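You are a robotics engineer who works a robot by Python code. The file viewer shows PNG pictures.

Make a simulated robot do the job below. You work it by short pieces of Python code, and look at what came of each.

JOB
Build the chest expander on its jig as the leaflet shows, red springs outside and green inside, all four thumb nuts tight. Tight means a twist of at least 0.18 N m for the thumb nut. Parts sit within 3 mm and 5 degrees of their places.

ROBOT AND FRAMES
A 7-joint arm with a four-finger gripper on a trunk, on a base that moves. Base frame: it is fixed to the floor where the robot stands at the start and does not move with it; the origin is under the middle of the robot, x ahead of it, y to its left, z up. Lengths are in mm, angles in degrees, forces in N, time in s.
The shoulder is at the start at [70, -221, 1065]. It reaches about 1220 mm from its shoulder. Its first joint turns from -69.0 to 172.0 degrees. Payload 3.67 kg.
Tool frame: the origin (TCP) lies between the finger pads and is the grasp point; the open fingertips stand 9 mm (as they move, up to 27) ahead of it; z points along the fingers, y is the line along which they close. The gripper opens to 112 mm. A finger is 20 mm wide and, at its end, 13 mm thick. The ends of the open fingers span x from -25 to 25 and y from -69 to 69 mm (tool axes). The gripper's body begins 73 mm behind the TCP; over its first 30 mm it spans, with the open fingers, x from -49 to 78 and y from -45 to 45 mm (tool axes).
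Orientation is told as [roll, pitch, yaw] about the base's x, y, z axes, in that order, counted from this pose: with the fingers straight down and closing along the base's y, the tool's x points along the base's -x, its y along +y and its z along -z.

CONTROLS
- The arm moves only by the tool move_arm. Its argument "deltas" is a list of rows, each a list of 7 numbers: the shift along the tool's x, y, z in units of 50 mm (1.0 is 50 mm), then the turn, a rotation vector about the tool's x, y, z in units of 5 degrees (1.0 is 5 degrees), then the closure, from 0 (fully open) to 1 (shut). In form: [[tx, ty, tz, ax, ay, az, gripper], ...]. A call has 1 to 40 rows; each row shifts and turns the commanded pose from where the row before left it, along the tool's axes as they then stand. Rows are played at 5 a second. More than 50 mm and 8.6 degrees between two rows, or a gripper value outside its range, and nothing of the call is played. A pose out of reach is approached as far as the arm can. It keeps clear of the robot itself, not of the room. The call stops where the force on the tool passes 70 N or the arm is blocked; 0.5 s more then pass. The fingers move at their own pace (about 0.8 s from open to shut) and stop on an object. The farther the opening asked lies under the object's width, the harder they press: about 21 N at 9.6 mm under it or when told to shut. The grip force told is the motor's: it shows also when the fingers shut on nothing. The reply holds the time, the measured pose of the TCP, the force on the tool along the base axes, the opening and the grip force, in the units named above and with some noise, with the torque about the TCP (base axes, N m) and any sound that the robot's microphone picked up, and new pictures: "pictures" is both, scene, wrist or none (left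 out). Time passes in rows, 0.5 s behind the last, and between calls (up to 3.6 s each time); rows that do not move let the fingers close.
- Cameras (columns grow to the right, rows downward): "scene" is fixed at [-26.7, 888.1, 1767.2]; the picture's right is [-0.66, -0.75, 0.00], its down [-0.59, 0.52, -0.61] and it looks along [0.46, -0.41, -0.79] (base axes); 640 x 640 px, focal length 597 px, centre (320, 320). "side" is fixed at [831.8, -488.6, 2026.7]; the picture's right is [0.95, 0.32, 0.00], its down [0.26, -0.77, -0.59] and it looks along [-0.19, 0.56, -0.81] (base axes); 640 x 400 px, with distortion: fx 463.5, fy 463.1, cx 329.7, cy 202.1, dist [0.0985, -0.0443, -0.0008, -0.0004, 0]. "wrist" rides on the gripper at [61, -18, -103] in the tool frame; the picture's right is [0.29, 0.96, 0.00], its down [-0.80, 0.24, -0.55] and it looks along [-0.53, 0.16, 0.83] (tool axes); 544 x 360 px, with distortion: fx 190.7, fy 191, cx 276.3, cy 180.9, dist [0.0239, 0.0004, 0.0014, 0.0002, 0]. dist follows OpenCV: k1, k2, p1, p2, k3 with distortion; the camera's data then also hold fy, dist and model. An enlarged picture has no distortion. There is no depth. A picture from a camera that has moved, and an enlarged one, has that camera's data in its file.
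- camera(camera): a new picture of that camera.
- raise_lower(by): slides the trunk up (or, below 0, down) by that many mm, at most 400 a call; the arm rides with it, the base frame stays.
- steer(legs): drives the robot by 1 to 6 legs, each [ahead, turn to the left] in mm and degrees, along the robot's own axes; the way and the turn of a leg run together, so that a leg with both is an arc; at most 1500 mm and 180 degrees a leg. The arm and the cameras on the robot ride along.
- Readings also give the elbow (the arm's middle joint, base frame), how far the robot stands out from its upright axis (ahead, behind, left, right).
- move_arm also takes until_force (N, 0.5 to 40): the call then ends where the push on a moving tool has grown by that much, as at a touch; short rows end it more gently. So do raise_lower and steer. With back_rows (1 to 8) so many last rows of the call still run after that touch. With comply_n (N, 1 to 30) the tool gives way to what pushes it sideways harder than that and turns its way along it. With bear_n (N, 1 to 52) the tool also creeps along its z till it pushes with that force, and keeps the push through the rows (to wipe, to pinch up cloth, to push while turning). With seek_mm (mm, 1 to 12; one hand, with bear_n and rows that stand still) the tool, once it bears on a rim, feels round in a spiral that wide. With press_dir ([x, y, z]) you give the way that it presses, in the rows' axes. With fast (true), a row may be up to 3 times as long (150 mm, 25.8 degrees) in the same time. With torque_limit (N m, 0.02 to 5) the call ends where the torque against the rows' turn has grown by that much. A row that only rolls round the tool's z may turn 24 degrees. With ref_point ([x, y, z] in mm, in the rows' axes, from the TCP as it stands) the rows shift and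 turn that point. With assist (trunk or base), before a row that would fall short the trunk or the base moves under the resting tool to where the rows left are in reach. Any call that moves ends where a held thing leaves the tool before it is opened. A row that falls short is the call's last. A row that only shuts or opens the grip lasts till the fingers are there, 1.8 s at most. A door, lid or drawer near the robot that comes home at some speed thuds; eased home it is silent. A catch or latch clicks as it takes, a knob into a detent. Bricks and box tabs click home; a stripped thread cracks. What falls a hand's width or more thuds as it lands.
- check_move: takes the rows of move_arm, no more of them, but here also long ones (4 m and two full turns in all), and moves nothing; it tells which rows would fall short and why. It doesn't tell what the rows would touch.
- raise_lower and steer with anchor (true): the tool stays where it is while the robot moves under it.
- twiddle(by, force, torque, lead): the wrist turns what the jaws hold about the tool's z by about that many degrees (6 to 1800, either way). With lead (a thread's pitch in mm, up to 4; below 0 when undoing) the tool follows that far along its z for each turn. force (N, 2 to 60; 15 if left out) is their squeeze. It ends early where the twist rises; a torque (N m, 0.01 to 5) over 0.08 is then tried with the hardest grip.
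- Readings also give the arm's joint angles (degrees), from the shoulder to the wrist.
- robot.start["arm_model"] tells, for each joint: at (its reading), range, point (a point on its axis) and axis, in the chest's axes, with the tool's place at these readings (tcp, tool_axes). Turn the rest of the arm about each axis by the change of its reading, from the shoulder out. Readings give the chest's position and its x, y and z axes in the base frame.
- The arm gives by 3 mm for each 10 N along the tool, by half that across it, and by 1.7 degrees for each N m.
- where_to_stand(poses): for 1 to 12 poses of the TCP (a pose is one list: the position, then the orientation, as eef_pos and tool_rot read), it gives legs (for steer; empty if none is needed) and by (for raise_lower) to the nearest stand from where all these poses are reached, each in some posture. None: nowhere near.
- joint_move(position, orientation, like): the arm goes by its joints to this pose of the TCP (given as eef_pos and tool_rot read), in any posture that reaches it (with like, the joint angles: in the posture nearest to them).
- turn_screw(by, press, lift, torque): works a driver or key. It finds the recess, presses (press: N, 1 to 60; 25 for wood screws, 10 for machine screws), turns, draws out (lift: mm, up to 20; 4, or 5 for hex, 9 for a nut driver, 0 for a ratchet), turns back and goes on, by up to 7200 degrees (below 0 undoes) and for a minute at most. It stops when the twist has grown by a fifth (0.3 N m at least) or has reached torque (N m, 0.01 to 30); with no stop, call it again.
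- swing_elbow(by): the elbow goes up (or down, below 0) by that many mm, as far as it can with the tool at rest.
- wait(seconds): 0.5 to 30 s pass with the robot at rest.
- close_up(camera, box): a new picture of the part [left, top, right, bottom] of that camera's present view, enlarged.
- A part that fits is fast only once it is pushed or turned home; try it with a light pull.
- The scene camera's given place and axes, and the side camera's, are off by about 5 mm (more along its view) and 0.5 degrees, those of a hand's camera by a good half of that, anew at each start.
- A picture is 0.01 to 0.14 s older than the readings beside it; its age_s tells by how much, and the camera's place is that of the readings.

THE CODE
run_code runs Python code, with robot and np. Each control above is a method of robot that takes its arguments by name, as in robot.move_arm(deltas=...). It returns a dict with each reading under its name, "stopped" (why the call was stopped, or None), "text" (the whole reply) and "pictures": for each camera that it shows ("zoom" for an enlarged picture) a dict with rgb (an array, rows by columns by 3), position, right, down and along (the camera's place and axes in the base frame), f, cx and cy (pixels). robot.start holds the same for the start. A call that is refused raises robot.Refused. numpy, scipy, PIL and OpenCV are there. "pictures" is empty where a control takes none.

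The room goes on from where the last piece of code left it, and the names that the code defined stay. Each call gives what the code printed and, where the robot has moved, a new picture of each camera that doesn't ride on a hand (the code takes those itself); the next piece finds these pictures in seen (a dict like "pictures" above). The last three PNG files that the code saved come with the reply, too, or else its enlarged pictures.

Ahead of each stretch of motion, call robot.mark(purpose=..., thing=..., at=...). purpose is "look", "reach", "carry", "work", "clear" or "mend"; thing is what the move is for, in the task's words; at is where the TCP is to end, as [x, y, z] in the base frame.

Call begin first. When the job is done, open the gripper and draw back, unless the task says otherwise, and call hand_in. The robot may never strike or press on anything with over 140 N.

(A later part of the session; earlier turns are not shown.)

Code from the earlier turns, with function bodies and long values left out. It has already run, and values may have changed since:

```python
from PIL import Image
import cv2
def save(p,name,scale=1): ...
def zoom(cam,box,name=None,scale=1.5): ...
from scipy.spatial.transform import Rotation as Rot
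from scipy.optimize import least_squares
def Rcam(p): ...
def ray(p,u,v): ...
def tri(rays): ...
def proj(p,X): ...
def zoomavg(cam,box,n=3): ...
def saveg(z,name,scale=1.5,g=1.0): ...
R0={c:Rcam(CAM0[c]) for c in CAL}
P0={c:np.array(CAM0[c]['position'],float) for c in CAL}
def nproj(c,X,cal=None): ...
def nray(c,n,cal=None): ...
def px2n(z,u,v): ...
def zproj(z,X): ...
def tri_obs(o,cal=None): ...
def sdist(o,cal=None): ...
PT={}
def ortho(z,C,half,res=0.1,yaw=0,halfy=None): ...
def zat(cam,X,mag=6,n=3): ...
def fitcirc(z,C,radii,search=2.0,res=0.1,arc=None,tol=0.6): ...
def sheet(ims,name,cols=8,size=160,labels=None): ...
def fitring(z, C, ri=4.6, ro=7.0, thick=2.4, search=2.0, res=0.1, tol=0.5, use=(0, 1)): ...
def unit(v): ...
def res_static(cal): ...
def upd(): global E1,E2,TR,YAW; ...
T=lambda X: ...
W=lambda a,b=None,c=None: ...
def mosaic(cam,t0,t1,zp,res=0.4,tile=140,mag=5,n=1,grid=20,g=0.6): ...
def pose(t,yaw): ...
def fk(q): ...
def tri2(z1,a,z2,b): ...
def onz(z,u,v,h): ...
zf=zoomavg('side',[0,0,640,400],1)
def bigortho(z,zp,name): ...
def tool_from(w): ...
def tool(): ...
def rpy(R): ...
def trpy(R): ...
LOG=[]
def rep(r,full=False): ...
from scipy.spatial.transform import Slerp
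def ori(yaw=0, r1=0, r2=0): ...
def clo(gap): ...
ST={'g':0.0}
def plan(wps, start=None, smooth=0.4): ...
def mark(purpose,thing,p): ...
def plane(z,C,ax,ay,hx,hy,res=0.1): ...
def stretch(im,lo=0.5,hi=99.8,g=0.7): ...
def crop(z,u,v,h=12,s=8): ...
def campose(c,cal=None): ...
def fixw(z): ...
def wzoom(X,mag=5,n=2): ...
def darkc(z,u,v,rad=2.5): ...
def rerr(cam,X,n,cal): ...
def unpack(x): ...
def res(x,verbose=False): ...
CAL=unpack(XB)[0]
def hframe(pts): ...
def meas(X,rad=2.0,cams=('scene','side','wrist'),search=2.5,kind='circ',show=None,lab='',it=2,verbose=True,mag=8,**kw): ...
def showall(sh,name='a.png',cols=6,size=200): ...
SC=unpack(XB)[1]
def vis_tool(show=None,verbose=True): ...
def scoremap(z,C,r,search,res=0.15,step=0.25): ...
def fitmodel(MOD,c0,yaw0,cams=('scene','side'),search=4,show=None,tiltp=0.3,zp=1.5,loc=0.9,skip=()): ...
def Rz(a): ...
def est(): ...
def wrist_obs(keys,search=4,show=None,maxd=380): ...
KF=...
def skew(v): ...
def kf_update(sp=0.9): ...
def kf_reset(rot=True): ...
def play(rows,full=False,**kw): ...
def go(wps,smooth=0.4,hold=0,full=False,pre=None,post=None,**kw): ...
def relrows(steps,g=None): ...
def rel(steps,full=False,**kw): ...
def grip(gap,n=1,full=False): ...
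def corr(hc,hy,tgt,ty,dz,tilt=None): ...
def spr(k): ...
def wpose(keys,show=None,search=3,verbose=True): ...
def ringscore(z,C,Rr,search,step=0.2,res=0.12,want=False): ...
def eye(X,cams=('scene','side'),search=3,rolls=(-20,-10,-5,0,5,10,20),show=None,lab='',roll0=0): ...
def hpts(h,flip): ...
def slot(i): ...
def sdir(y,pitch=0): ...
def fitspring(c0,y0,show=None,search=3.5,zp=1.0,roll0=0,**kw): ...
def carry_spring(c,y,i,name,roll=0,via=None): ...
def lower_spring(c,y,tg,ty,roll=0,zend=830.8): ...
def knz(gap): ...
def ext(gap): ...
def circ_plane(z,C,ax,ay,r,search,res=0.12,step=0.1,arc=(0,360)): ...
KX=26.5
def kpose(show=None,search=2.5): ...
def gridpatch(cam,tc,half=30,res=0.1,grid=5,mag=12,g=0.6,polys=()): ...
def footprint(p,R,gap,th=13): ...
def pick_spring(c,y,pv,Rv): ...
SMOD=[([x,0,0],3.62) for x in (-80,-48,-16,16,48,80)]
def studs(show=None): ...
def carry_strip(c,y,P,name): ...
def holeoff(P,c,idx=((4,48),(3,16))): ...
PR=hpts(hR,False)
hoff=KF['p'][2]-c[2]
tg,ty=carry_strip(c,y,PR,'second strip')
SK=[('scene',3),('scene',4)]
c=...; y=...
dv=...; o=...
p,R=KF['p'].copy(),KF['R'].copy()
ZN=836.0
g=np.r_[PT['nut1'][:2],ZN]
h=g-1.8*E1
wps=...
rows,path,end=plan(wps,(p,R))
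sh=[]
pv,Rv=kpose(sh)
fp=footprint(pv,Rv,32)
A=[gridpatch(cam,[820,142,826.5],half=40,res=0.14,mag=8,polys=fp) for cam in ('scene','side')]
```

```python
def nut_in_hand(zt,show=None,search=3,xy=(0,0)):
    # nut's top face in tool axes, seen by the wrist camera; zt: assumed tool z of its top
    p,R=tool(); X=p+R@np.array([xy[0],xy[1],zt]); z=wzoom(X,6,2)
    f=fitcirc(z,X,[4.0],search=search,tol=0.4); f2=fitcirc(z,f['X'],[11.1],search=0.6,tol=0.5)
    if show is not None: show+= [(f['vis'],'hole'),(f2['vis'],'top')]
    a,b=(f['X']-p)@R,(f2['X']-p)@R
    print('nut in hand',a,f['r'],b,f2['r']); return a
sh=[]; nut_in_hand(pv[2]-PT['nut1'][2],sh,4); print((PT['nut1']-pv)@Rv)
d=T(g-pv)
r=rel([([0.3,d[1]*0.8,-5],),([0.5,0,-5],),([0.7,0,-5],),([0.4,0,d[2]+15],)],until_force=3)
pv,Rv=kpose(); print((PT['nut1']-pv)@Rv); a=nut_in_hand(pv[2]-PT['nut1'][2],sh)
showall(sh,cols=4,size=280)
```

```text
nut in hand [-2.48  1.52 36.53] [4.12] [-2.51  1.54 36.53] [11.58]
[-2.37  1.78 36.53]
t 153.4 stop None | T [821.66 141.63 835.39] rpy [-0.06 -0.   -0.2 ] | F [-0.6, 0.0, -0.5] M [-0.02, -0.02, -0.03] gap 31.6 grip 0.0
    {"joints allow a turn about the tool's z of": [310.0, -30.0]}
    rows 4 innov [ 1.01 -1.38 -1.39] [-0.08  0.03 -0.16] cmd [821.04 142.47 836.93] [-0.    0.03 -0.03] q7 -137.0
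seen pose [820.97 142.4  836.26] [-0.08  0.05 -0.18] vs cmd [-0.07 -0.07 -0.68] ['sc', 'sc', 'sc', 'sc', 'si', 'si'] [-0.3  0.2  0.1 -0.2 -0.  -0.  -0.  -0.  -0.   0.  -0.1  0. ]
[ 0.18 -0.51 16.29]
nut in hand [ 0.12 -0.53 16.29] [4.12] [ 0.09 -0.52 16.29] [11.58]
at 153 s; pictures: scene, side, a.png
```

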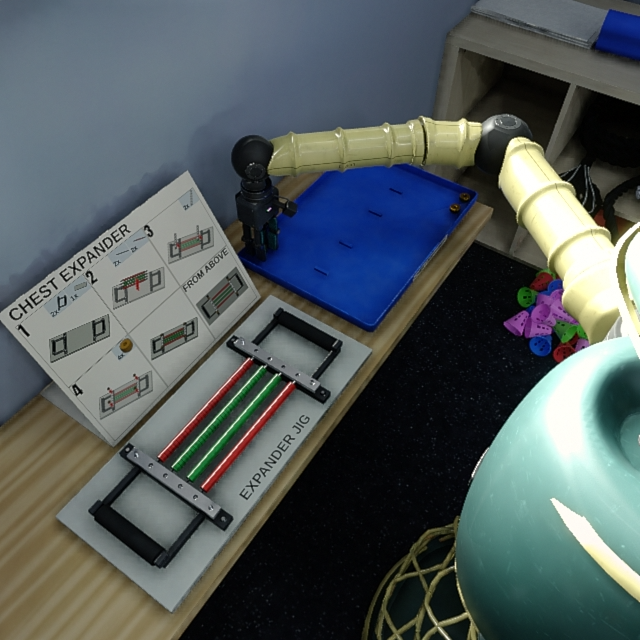

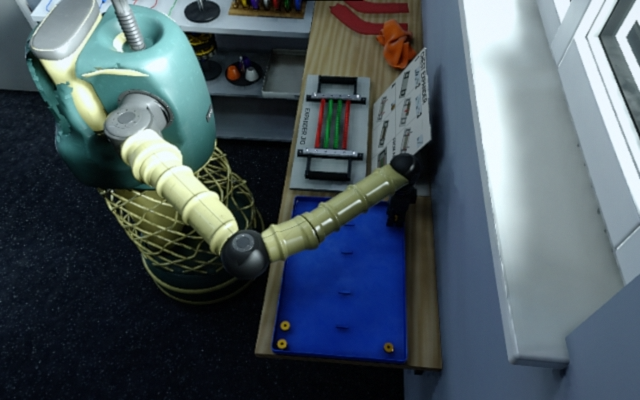

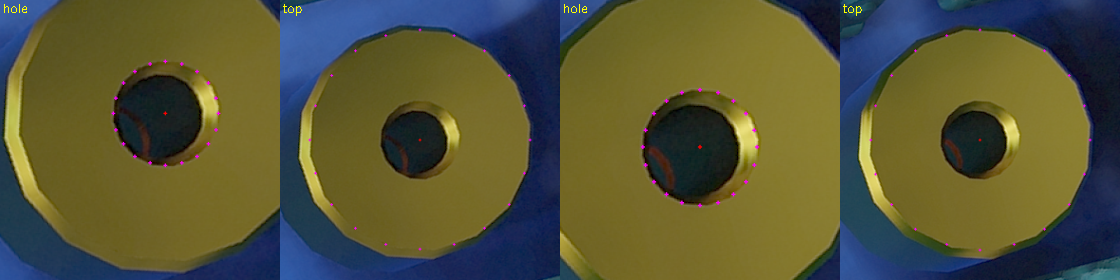

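```python
r=grip(0)
ZT=pv[2]-PT['nut1'][2]
sh=[]; a=nut_in_hand(ZT,sh,search=2)
for k in ('PR0','PR5'): PT[k]=meas(PT[k],2.0,cams=('scene','side'),search=1.2,show=sh,lab=k,mag=10)
def carry_nut(k,yaw,name,via=None):
    p,R=KF['p'].copy(),KF['R'].copy(); Rn=ori(yaw); pn=PT[k]+[0,0,ZT+17.2+5.5]
    mark('carry',name,pn-[0,0,7])
    mid=np.r_[(p+0.3*(pn-p))[:2],pn[2]+22] if via is None else W(via[0],via[1],pn[2]+22)
    Rm=Slerp([0,1],Rot.from_matrix([R,Rn]))(np.linalg.norm((mid-p)[:2])/np.linalg.norm((pn-p)[:2])).as_matrix()
    return go([(np.r_[p[:2],p[2]+36],R,90,None),(mid,Rm,220,None),(pn+[0,0,20],Rn,220,None),(pn,Rn,50,None)])
r=carry_nut('PR5',45,'first thumb nut',via=(740,220))
pv,Rv=kpose(sh); a=nut_in_hand(ZT,sh,search=2); print('off',T(pv+Rv@(a+[0,0,17.2])-PT['PR5']))
showall(sh,cols=7,size=180); saveg(wzoom(PT['PR5'],2.5,1),'c.png',2,0.7)
```

```text
t 154.0 stop None | T [821.33 142.07 834.99] rpy [-0.03  0.   -0.2 ] | F [0.3, 0.3, 0.2] M [-0.02, 0.02, -0.02] gap 22.9 grip 20.3
    {'mean force': [0.14, -0.02, -0.12], "joints allow a turn about the tool's z of": [310.0, -30.0]}
    rows 1 innov [ 0.55 -0.72 -1.54] [-0.06  0.02 -0.15] cmd [821.11 142.34 836.67] [-0.    0.04 -0.04] q7 -137.0
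nut in hand [-0.27 -0.05 16.29] [4.13] [-0.5   0.1  16.29] [11.45]
PR0 [518.7  384.57 851.76] res [0. 0.]
PR5 [678.82 384.55 851.82] res [0.01 0.01]
t 157.0 stop None | T [678.61 384.74 890.13] rpy [ 0.35 -0.11 45.2 ] | F [0.5, 0.4, -0.3] M [0.0, -0.01, -0.04] gap 22.9 grip 20.9
    {"joints allow a turn about the tool's z of": [320.0, -20.0]}
    rows 13 innov [-1.34 -0.15  0.41] [0.3  0.08 0.27] cmd [678.56 384.5  890.92] [ 0.02 -0.01 45.02] q7 -151.1
seen pose [677.13 384.79 891.75] [ 0.27 -0.16 45.27] vs cmd [-1.43  0.29  0.82] ['sc', 'sc', 'si', 'si', 'si'] [ 0.1  0.1  0.1  0.1  0.2  0.1 -1.6 -0.4  1.2 -2.2]
nut in hand [-0.26 -0.05 16.29] [4.11] [-0.64  0.17 16.29] [11.39]
off [-1.53  0.56  6.44]
at 157 s; pictures: scene, side, a.png, c.png
```

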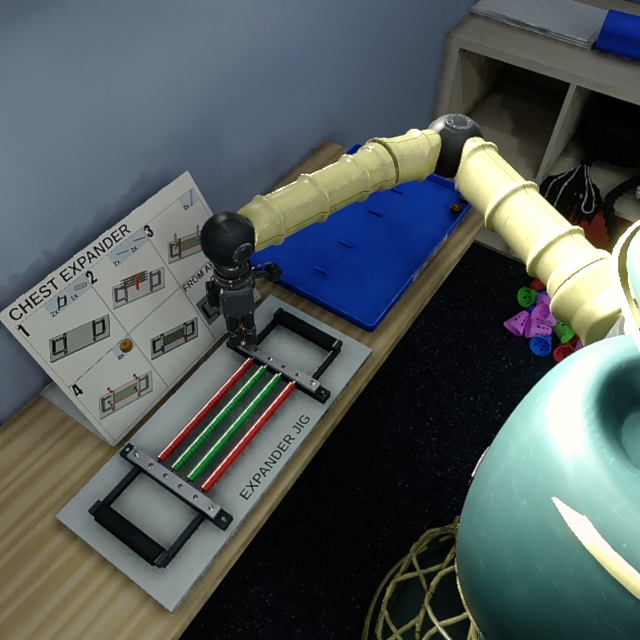

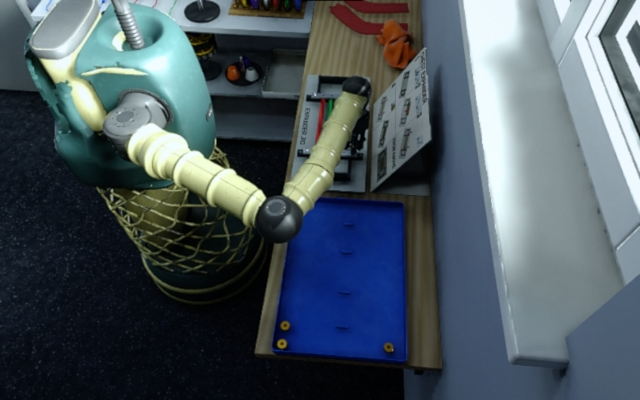

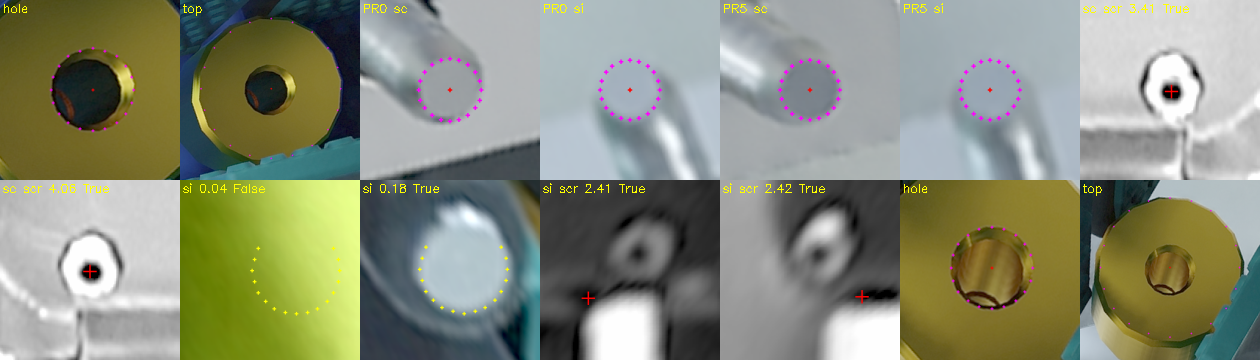

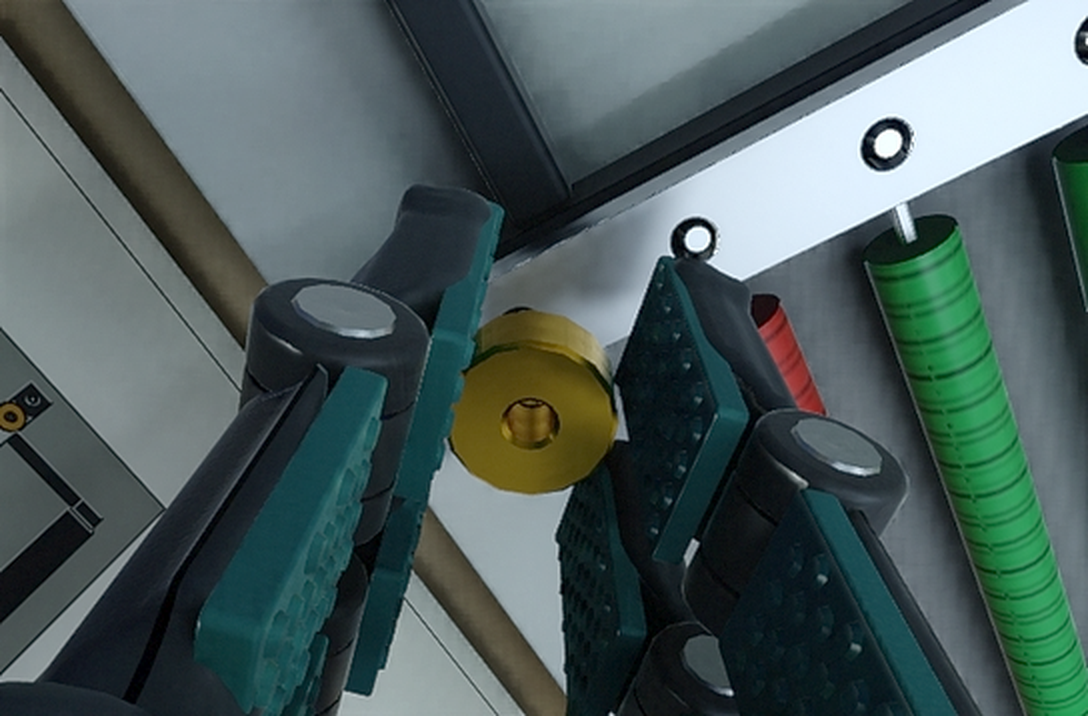

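```python
def kobs(p,R,gap,show=None,search=2.5):
    obs=[]
    yy,xx=np.mgrid[-25:26,-25:26]*0.1; rr=np.hypot(xx,yy); an=np.degrees(np.arctan2(yy,xx))%360
    ks=[((rr>1.2)&(rr<1.9)&(an>=a0)&(an<a0+60)).astype(np.float32) for a0 in range(0,360,60)]; kc=(rr<0.7).astype(np.float32)
    for c in ('scene','side'):
        z=zat(c,p-45*R[:,2],8,3); P,_=campose(c); v=unit(P-p)@R
        if abs(v[0])>0.22:
            for sy in (1,-1):
                m=np.array([np.sign(v[0])*KX,sy*(gap/2+13.6),knz(gap)])
                sc,X,vis=circ_plane(z,p+R@m,R[:,1],R[:,2],4.25,search,arc=(-30,211)); ok=sc>0.135
                if show is not None: show.append((vis,f'{c[:2]} {sc:.2f} {ok}'))
                if ok: obs.append((c,m,nproj(c,X)[0],0.3))
        if abs(v[1])>0.3:
            for sx in (1,-1):
                for tb in (0,1):
                    m=SC[tb]*[sx,np.sign(v[1]),1]; X=p+R@m
                    im=np.sqrt(plane(z,X,R[:,0],R[:,2],6,6,0.1).mean(2).clip(0))
                    sc=(np.min([cv2.filter2D(im,-1,k/k.sum()) for k in ks],0)-cv2.filter2D(im,-1,kc/kc.sum()))[25:-25,25:-25]
                    i=np.unravel_index(sc.argmax(),sc.shape); dx,dz=(i[1]-35)*0.1,(i[0]-35)*0.1; ok=sc[i]>0.5
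                    if show is not None:
                        vv=stretch(np.dstack([im]*3)).copy(); cv2.drawMarker(vv,(int(i[1]+25),int(i[0]+25)),(255,0,0),cv2.MARKER_CROSS,8,1); show.append((vv,f'{c[:2]} scr {sc[i]:.2f} {ok}'))
                    if ok: obs.append((c,m,nproj(c,X+dx*R[:,0]+dz*R[:,2])[0],0.15))
    return obs
def allpose(keys=(),show=None,verbose=True):
    pe,R=est(); p=(2*pe+KF['p'])/3; gap=LOG[-1][0]['finger_gap']
    obs=kobs(p,R,gap,show); pt,Rt=tool()
    wo=[(k,Rt.T@(c[0]-pt),Rt.T@c[1],n) for k,c,n in wrist_obs(keys,search=3,show=show,maxd=230)] if keys else []
    def f(x):
        Rn=Rot.from_rotvec(np.radians(x[3:])).as_matrix()@R; pn=p+x[:3]
        return np.r_[np.ravel([rerr(c,pn+Rn@m,n,CAL)/s_ for c,m,n,s_ in obs]),np.ravel([rerr((pn+Rn@a,Rn@b),PT[k],n,CAL)/0.2 for k,a,b,n in wo]),x[:3]/0.9,x[3:]/0.1]
    s=least_squares(f,np.zeros(6),loss='soft_l1'); s=least_squares(f,s.x,loss='cauchy',f_scale=2)
    Rn=Rot.from_rotvec(np.radians(s.x[3:])).as_matrix()@R
    if verbose: print('seen pose',T(p+s.x[:3]),trpy(Rn),'vs cmd',T(p+s.x[:3]-KF['p']),[o[0][:2] for o in obs],len(wo),'max res (sigmas)',np.round(np.sort(np.abs(s.fun))[-3:],1))
    return p+s.x[:3],Rn
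def setpins(h):
    a,b=PT[h+'0'],PT[h+'5']
    for i in range(1,5): PT[f'{h}{i}']=a+(b-a)*i/5-[0,0,13.17]
    return [f'{h}{i}' for i in range(1,5)]
KR=setpins('PR'); KL=setpins('PL')
sh=[]; pv,Rv=allpose(KR,sh); print('off',T(pv+Rv@(a+[0,0,17.2])-PT['PR5']),'tilt',T(Rv[:,2])*57.3); showall(sh,cols=7,size=180)
saveg(zat('scene',PT['PR5']+[0,0,10],16,3),'b.png',1.3,0.7)
```

```text
PR1 [1.83 0.1 ]   PR2 [1.61 0.04]   PR3 [ 1.38 -0.01]   PR4 [ 1.16 -0.06]
seen pose [677.43 384.5  891.55] [ 0.24 -0.1  45.28] vs cmd [-1.13  0.    0.63] ['sc', 'sc', 'sc', 'sc', 'si', 'si', 'si', 'si', 'si'] 4 max res (sigmas) [ 1.9  3.  16.1]
off [-1.23  0.24  6.24] tilt [ -0.1    0.24 -57.3 ]
at 157 s; pictures: a.png, b.png
```

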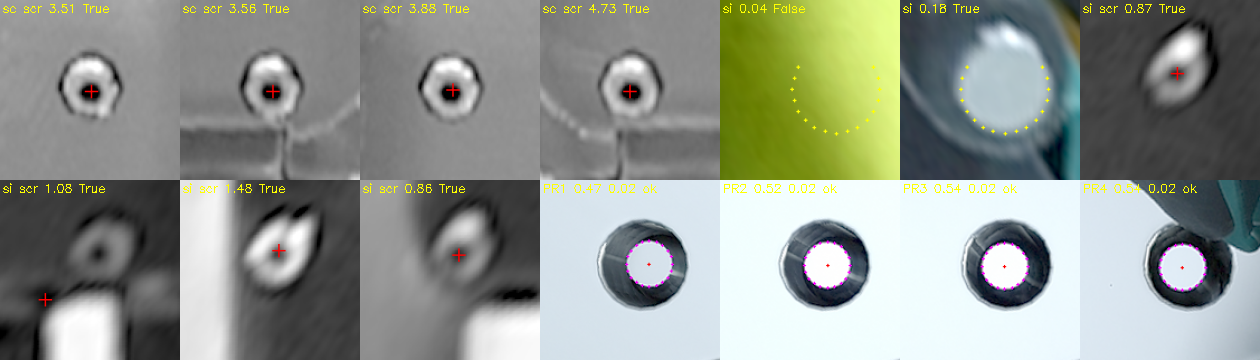

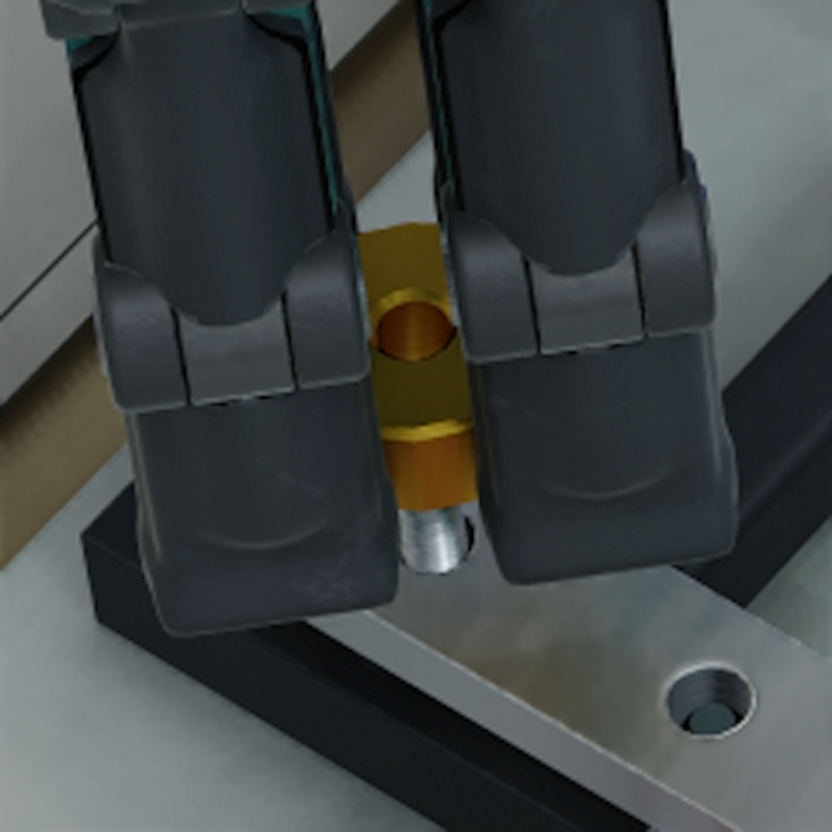

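```python
def nutoff(k,keys,a):
    pv,Rv=allpose(keys); o=T(pv+Rv@(a+[0,0,17.2])-PT[k]); print('nut bottom - stud top',o,'tool axis off',T(pv+Rv@np.array([0,0,a[2]+10])-PT[k])[:2],'tilt',trpy(Rv)[:2]); return o,pv,Rv
o=T(pv+Rv@(a+[0,0,17.2])-PT['PR5'])
r=rel([([-o[0]*0.85,-o[1]*0.85,-(o[2]-1.5)],)])
o,pv,Rv=nutoff('PR5',KR,a)
r=rel([([-o[0]*0.7,-o[1]*0.7,-1.2],)]+[([0,0,-1.2],)]*7,until_force=3,full=True)
o,pv,Rv=nutoff('PR5',KR,a); a2=nut_in_hand(ZT,search=2)
```

```text
t 157.6 stop None | T [679.72 383.61 887.64] rpy [ 0.31 -0.23 45.3 ] | F [0.0, 0.0, -0.6] M [0.0, -0.04, 0.02] gap 22.9 grip 20.9
    {"joints allow a turn about the tool's z of": [320.0, -20.0]}
    rows 1 innov [-0.49 -0.89  1.09] [0.24 0.03 0.25] cmd [679.5  384.15 886.39] [ 0.03 -0.02 45.04] q7 -151.2
   PR1 [ 0.4  -0.47]   PR2 [ 0.65 -0.44]   PR3 [ 0.91 -0.41]   PR4 [ 1.17 -0.37]
seen pose [678.61 384.51 886.55] [ 0.22 -0.11 45.26] vs cmd [-0.88  0.36  0.15] ['sc', 'sc', 'sc', 'sc', 'si', 'si', 'si', 'si', 'si'] 4 max res (sigmas) [ 1.2  1.6 18. ]
nut bottom - stud top [-0.04  0.24  1.24] tool axis off [-0.25  0.06] tilt [ 0.22 -0.11]
t: 159.4
eef_pos: [564.9, 538.5, 876.8]
tool_rot: [0.0, 0.0, 59.4]
ft_force: [-0.8, 0.6, 1.0]
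moment: [-0.06, -0.02, 0.0]
finger_gap: 22.9
grasp_force: 20.5
joint angles: [91.6, 34.2, 91.2, 108.9, 92.0, 91.5, -151.2]
elbow: [513.0, 60.9, 1086.4]
joints allow a turn about the tool's z of: [320.0, -20.0]
trunk travel left (down, up): [-519.0, 321.0]
robot x, y, heading: [-109.5, 414.0, 13.3]
stands out: [733.0, 280.0, 300.0, 559.0]
chest position: [-105.0, 408.9, 1071.8]
chest axes: [[0.9729, 0.2313, -0.0002], [-0.2313, 0.9729, 0.0003], [0.0003, -0.0003, 1.0]]
    rows 8 innov [ 0.19 -0.07  0.21] [0.03 0.03 0.21] cmd [679.54 383.96 876.83] [ 0.03 -0.02 45.05] q7 -151.2
   PR1 [ 0.94 -0.62]   PR2 [ 1.05 -0.59]   PR3 [ 1.16 -0.55]   PR4 [ 1.25 -0.52]
seen pose [678.78 384.49 877.08] [ 0.02  0.02 45.18] vs cmd [-0.76  0.53  0.25] ['sc', 'sc', 'sc', 'sc', 'si', 'si', 'si', 'si', 'si'] 4 max res (sigmas) [1.1 1.2 1.5]
nut bottom - stud top [ 0.15  0.09 -8.23] tool axis off [-0.06 -0.06] tilt [0.02 0.02]
nut in hand [-0.25 -0.03 16.29] [4.11] [-0.61  0.12 16.29] [11.4]
at 159 s; pictures: scene, side, 1408_zoom.png, 1411_zoom.png, 1412_zoom.png
```

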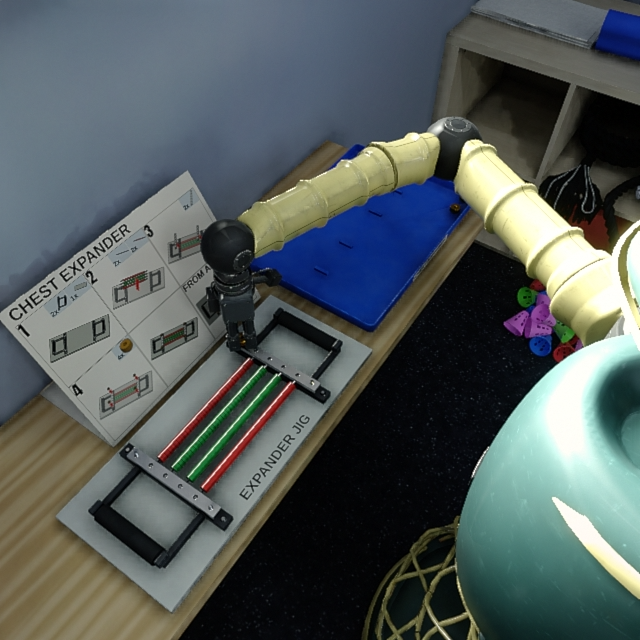

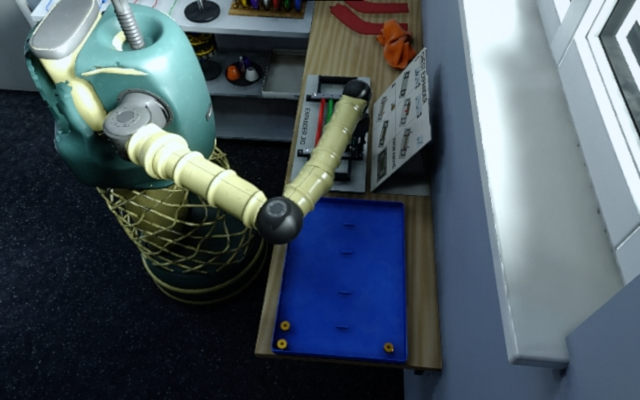

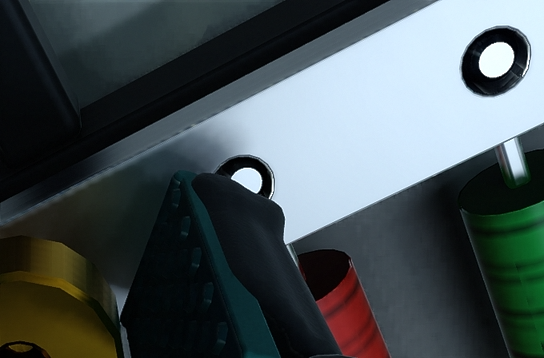

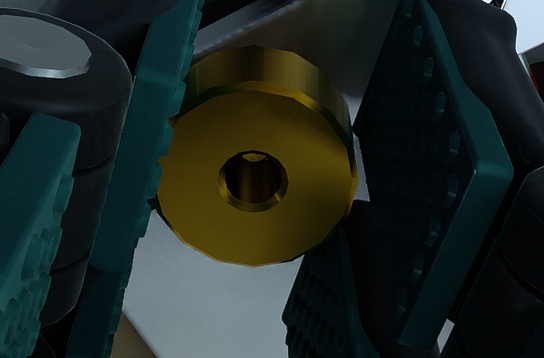

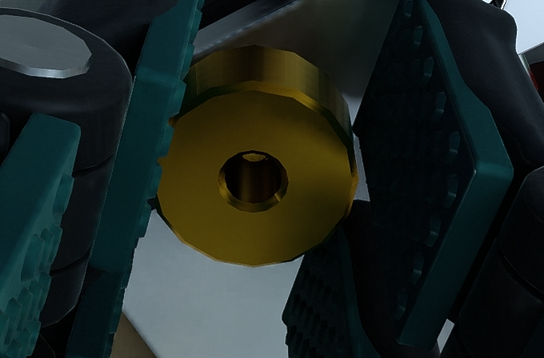

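```python
mark('work','first thumb nut',KF['p']-[0,0,3])
def roll(deg,step=24,g=None,dz=0,**kw):
    n=int(np.ceil(abs(deg)/step-1e-6)); g=ST['g'] if g is None else g
    return [[0,0,dz/n/50,0,0,deg/n/5,g]]*n
r=play(roll(312),full=True,bear_n=3,torque_limit=0.22)
a=nut_in_hand(ZT,search=2); o,pv,Rv=nutoff('PR5',KR,a)
saveg(zat('scene',PT['PR5']+[0,0,10],12,2),'b.png',1.3,0.7); saveg(wzoom(PT['PR5'],3,1),'c.png',1.6,0.7)
```

```text
t: 164.1
eef_pos: [566.0, 537.1, 875.8]
tool_rot: [0.0, -0.1, 107.0]
ft_force: [0.2, 1.9, 0.6]
moment: [-0.02, -0.01, 0.06]
finger_gap: 22.9
grasp_force: 20.9
joint angles: [106.8, 32.4, 72.6, 108.9, 101.0, 77.7, 159.5]
elbow: [500.0, 69.2, 1194.0]
joints allow a turn about the tool's z of: [10.0, -330.0]
trunk travel left (down, up): [-519.0, 321.0]
robot x, y, heading: [-109.5, 414.0, 13.3]
stands out: [736.0, 280.0, 300.0, 557.0]
chest position: [-105.1, 409.0, 1071.7]
chest axes: [[0.9728, 0.2315, -0.0001], [-0.2315, 0.9728, 0.0003], [0.0002, -0.0002, 1.0]]
    rows 13 innov [ 0.76  0.39 -1.55] [ 0.08 -0.   -0.17] cmd [679.67 384.03 875.28] [ 0.01 -0.05 93.04] q7 159.5
nut in hand [-0.26 -0.02 16.29] [4.11] [-0.17  0.08 16.29] [11.52]
   PR1 [2.97 1.39]   PR2 [2.67 1.43]   PR3 [ 2.29 -0.4 ]   PR4 [-0.2 -1.3]
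seen pose [678.92 384.69 875.93] [ 0.04 -0.15 92.97] vs cmd [-0.75  0.67  0.65] ['sc', 'sc', 'sc', 'sc', 'sc', 'sc', 'si', 'si'] 4 max res (sigmas) [ 6.   6.8 14.9]
nut bottom - stud top [ 0.08  0.49 -9.38] tool axis off [0.08 0.21] tilt [ 0.04 -0.15]
at 164 s; pictures: scene, side, b.png, c.png
```

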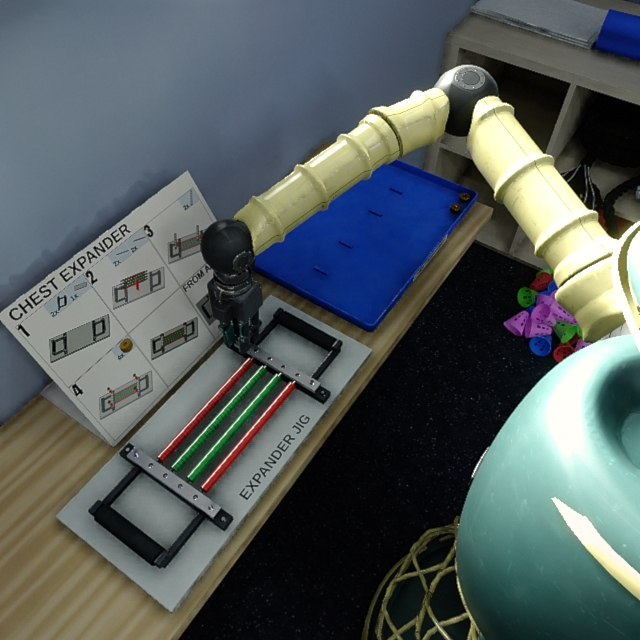

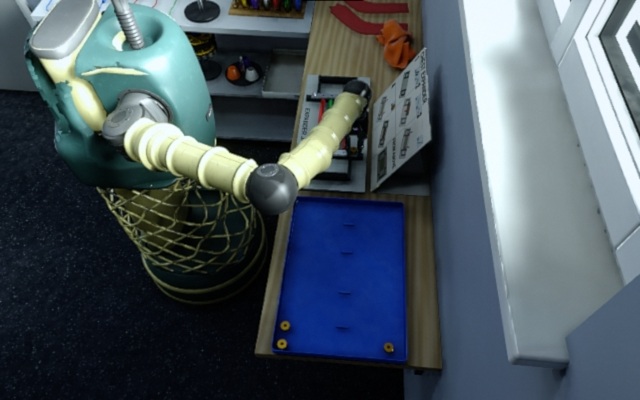

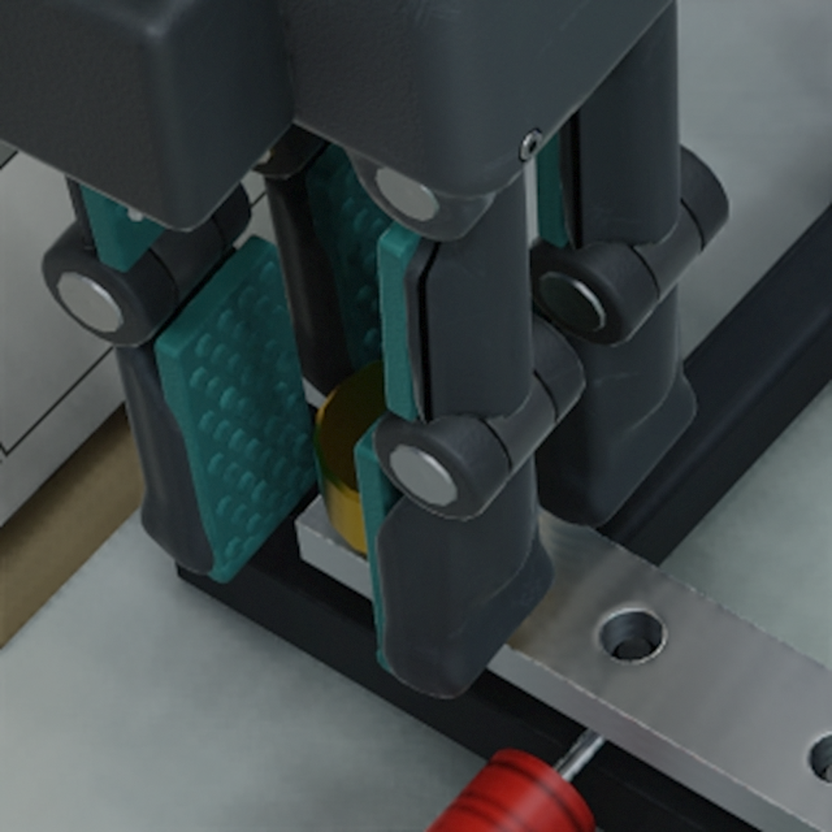

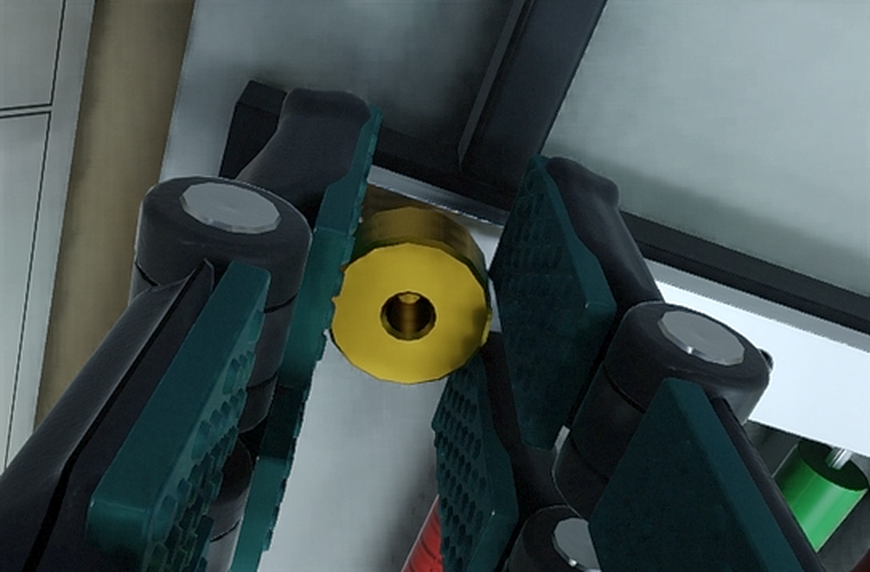

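```python
def rewind(deg=292.5,lift=0.0):
    rows=[[0,0,0,0,0,0,clo(31)]]+roll(-deg,g=clo(31),dz=-lift)+[[0,0,0,0,0,0,clo(31)]]
    return play(rows)
r=rewind(lift=0.3)
pv,Rv=allpose(KR); a=nut_in_hand(ZT,search=2); print('axis off',T(pv+Rv@np.array([0,0,22])-PT['PR5']))
r=grip(0); a=nut_in_hand(ZT,search=2)
r=play(roll(292.5),bear_n=2.5,torque_limit=0.15)
a=nut_in_hand(ZT,search=2); o,pv,Rv=nutoff('PR5',[],a)
saveg(wzoom(PT['PR5'],3,1),'c.png',1.6,0.7)
```

```text
t 167.8 stop None | T [679.58 383.84 874.36] rpy [-0.16 -0.2  25.8 ] | F [0.2, -0.5, -0.5] M [0.0, -0.03, -0.02] gap 30.7 grip 0.0
    {"joints allow a turn about the tool's z of": [300.0, -40.0]}
    rows 15 innov [-0.6   0.01 -0.45] [-0.12 -0.26  0.34] cmd [679.56 384.02 875.35] [ 0.03 -0.02 25.56] q7 -131.9
   PR2 [ 1.28 -0.95]   PR3 [ 1.16 -0.97]   PR4 [ 1.03 -0.99]
seen pose [678.57 384.69 875.14] [-0.19 -0.14 25.86] vs cmd [-0.99  0.66 -0.22] ['sc', 'sc', 'sc', 'sc', 'si', 'si', 'si', 'si'] 3 max res (sigmas) [0.5 0.5 0.9]
nut in hand [-0.96 -0.05 16.29] [4.13] [-0.96  0.05 16.29] [11.77]
axis off [-0.17  0.1   1.32]
t 168.3 stop None | T [679.7  383.67 874.18] rpy [-0.14 -0.21 25.83] | F [0.1, 1.5, -0.7] M [-0.03, -0.03, 0.02] gap 22.8 grip 20.8
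    {'mean force': [0.35, 0.29, 0.42], "joints allow a turn about the tool's z of": [300.0, -40.0]}
    rows 1 innov [-0.36 -0.19 -0.41] [-0.1  -0.25  0.33] cmd [679.49 383.99 875.21] [ 0.02 -0.04 25.58] q7 -132.0
nut in hand [-1.03  0.11 16.29] [4.14] [-1.26  0.35 16.29] [11.49]
t 172.7 stop None | T [679.58 384.36 873.93] rpy [-0.08 -0.05 92.86] | F [0.6, 1.1, 4.3] M [-0.01, -0.03, 0.01] gap 22.8 grip 21.2
    {"joints allow a turn about the tool's z of": [50.0, -330.0]}
    rows 13 innov [-0.35  0.6  -1.55] [-0.01 -0.01 -0.22] cmd [679.45 384.08 873.67] [-0.03 -0.03 93.06] q7 157.5
nut in hand [-0.97  0.14 16.29] [4.14] [-0.58  0.28 16.29] [11.43]
seen pose [678.88 384.58 873.94] [-0.04 -0.05 92.85] vs cmd [-0.57  0.5   0.27] ['sc', 'sc', 'sc', 'sc', 'sc', 'sc', 'si', 'si'] 0 max res (sigmas) [2.4 2.8 2.8]
nut bottom - stud top [ -0.11   1.03 -11.37] tool axis off [0.07 0.05] tilt [-0.04 -0.05]
at 173 s; pictures: scene, side, c.png
```

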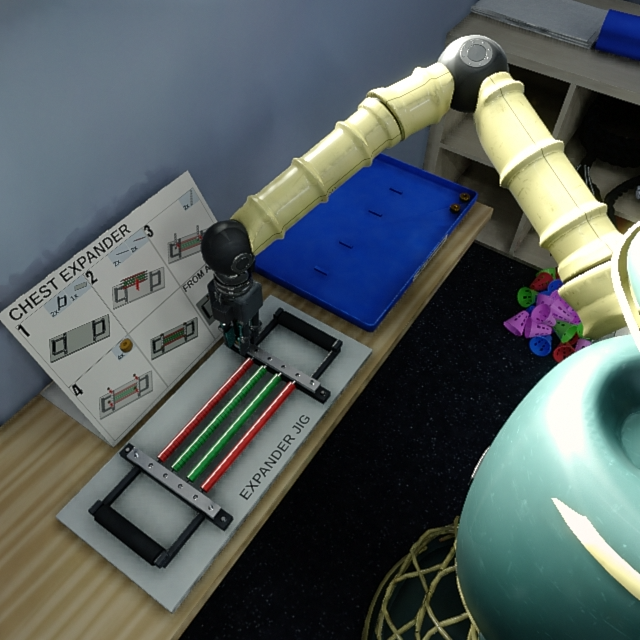

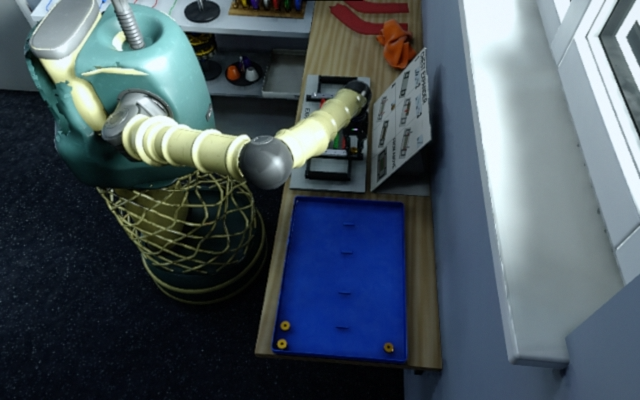

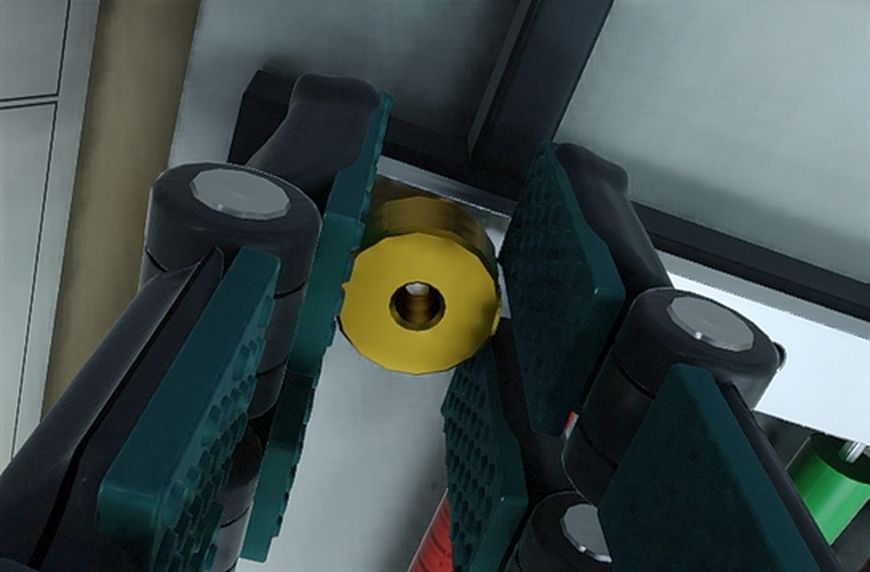

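```python
def nut_top(k,keys=()):
    a=nut_in_hand(ZT,search=2.2); pv,Rv=allpose(keys)
    zt=ZT+(a[0]+0.25)*119.3/63.5
    print('>> nut top z',round(pv[2]-zt,2),'zt',round(zt,2),'axis off',T(pv+Rv@np.array([0,0,22])-PT[k])[:2]); return pv[2]-zt
r=rewind(315,lift=1.0)
r=grip(0); z0=nut_top('PR5',KR)
r=play(roll(140,20)+roll(130,10),bear_n=2.5,torque_limit=0.12)
z1=nut_top('PR5')
saveg(wzoom(PT['PR5'],3,1),'c.png',1.6,0.7)
```

```text
t 176.4 stop None | T [680.07 384.03 875.19] rpy [ 0.07  0.03 48.24] | F [0.4, 0.3, -0.2] M [0.02, 0.02, 0.01] gap 30.9 grip 0.1
    {"joints allow a turn about the tool's z of": [330.0, -10.0]}
    rows 16 innov [-0.   -0.04  0.13] [-0.13  0.02  0.18] cmd [679.44 384.08 874.73] [-0.   -0.03 48.07] q7 -154.8
t 176.9 stop None | T [680.06 383.78 875.01] rpy [ 0.12  0.03 48.3 ] | F [-0.3, -0.3, 0.1] M [0.03, 0.03, 0.06] gap 22.6 grip 20.9
    {'mean force': [-0.27, -0.05, -0.05], "joints allow a turn about the tool's z of": [330.0, -10.0]}
    rows 1 innov [ 0.06 -0.32 -0.13] [-0.07  0.08  0.2 ] cmd [679.45 384.03 874.69] [ 0.   -0.03 48.09] q7 -154.9
nut in hand [-0.62  0.06 16.29] [4.12] [-1.03  0.12 16.29] [11.45]
   PR1 [ 0.91 -0.17]   PR2 [ 1.06 -0.23]   PR3 [ 1.2 -0.3]   PR4 [ 0.48 -1.67]
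seen pose [678.9  384.24 874.71] [ 0.01  0.14 48.25] vs cmd [-0.55  0.21  0.02] ['sc', 'sc', 'sc', 'sc', 'si', 'si', 'si', 'si'] 4 max res (sigmas) [1.  1.4 7.2]
>> nut top z 859.11 zt 15.6 axis off [ 0.04 -0.35]
t 181.8 stop None | T [679.59 383.55 873.78] rpy [  0.1   -0.05 137.83] | F [0.3, 0.3, 3.4] M [-0.01, 0.02, 0.01] gap 22.6 grip 21.7
    {"joints allow a turn about the tool's z of": [100.0, -280.0]}
    rows 20 innov [ 0.23 -0.39 -0.94] [-0.07  0.03 -0.3 ] cmd [679.49 383.97 873.74] [ -0.02   0.   138.07] q7 111.4
nut in hand [-0.61  0.06 16.29] [4.11] [-0.86  0.21 16.29] [11.51]
seen pose [679.16 384.26 873.84] [  0.06   0.1  137.78] vs cmd [-0.33  0.29  0.09] ['sc', 'sc', 'si', 'si', 'si', 'si', 'si'] 0 max res (sigmas) [ 2.6 15.3 26.7]
>> nut top z 858.23 zt 15.61 axis off [ 0.35 -0.33]
at 182 s; pictures: scene, side, c.png
```

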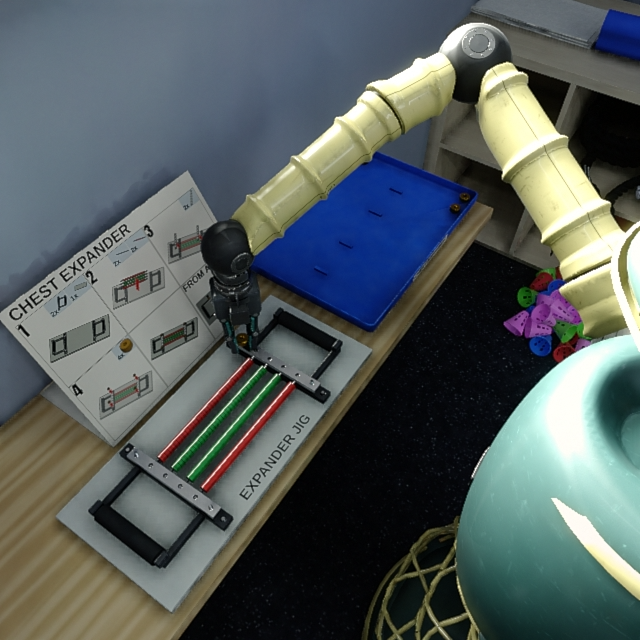

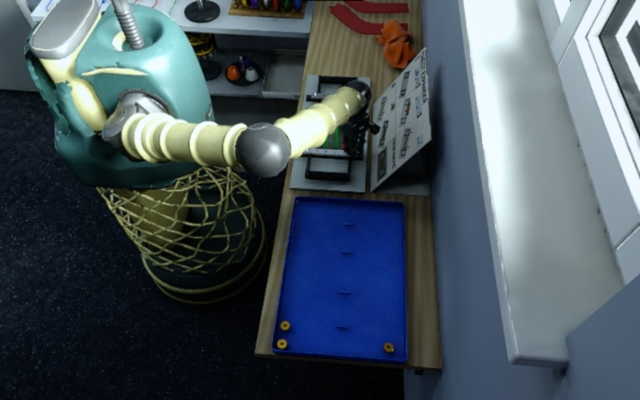

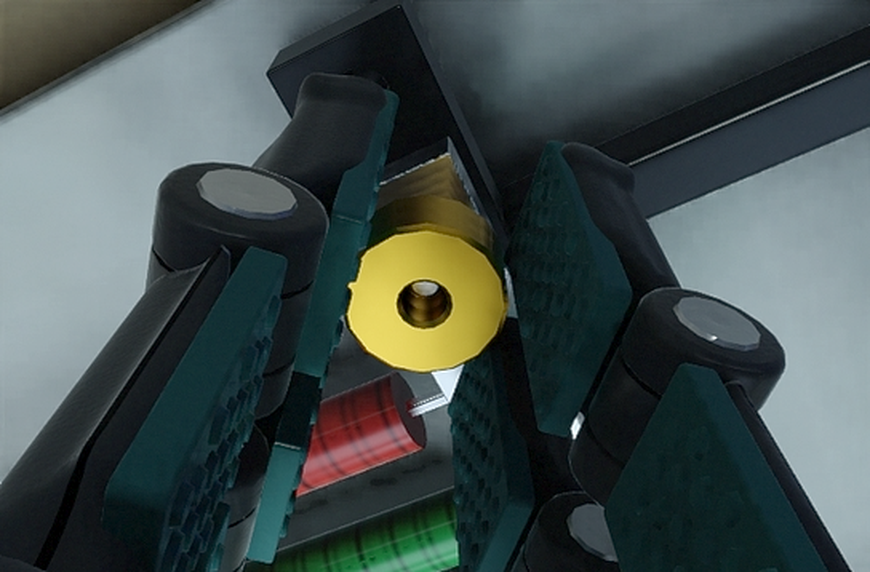

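```python
r=rewind(247.5,lift=0.8)
r=grip(0); m0=r['moment'][2]
r=play(roll(270,10),bear_n=2.5,torque_limit=0.12,full=True)
z1=nut_top('PR5')
saveg(wzoom(PT['PR5'],3,1),'c.png',1.6,0.7)
```

```text
t 185.2 stop None | T [679.12 383.3  873.98] rpy [ 0.08 -0.05 25.63] | F [-0.1, -0.8, 0.0] M [-0.03, 0.02, 0.01] gap 30.8 grip 0.0
    {"joints allow a turn about the tool's z of": [340.0, -40.0]}
    rows 13 innov [ 0.08 -0.39 -0.5 ] [0.08 0.03 0.07] cmd [679.5  383.92 874.29] [ 0.01 -0.02 25.57] q7 -132.8
t 185.7 stop None | T [679.17 383.24 873.7 ] rpy [ 0.1  -0.06 25.66] | F [-0.7, 0.9, -0.5] M [-0.03, -0.01, 0.01] gap 22.8 grip 20.5
    {'mean force': [-0.03, -0.27, 0.28], "joints allow a turn about the tool's z of": [340.0, -40.0]}
    rows 1 innov [ 0.14 -0.37 -0.49] [0.08 0.03 0.13] cmd [679.52 383.86 874.12] [ 0.02 -0.02 25.58] q7 -132.8
t: 190.8
eef_pos: [565.3, 538.3, 873.2]
tool_rot: [0.0, -0.1, -174.7]
ft_force: [0.5, 0.6, 0.9]
moment: [-0.01, 0.01, -0.16]
finger_gap: 22.4
grasp_force: 20.7
joint angles: [119.4, 27.0, 56.3, 108.9, 110.6, 64.9, 77.6]
elbow: [476.3, 107.3, 1288.4]
joints allow a turn about the tool's z of: [130.0, -250.0]
trunk travel left (down, up): [-518.0, 322.0]
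robot x, y, heading: [-109.5, 414.0, 13.3]
stands out: [771.0, 280.0, 300.0, 522.0]
chest position: [-105.5, 410.3, 1070.2]
chest axes: [[0.9728, 0.2316, -0.0001], [-0.2316, 0.9728, 0.0002], [0.0002, -0.0002, 1.0]]
stopped in row 23: the torque grew by the amount asked; the commanded pose is now the measured one
    rows 27 innov [ 0.27 -0.05 -1.24] [-0.02  0.13 10.58] cmd [679.47 383.83 872.89] [ -0.02  -0.01 161.23] q7 77.6
nut in hand [-0.42  0.01 16.29] [4.13] [-1.16  0.18 16.29] [11.21]
seen pose [678.95 384.35 873.58] [  0.04  -0.12 171.18] vs cmd [-0.52  0.52  0.69] ['sc', 'sc', 'sc', 'sc', 'sc', 'sc', 'si', 'si', 'si', 'si'] 0 max res (sigmas) [1.1 2.  2.2]
>> nut top z 857.61 zt 15.97 axis off [ 0.09 -0.21]
at 191 s; pictures: scene, side, c.png
```

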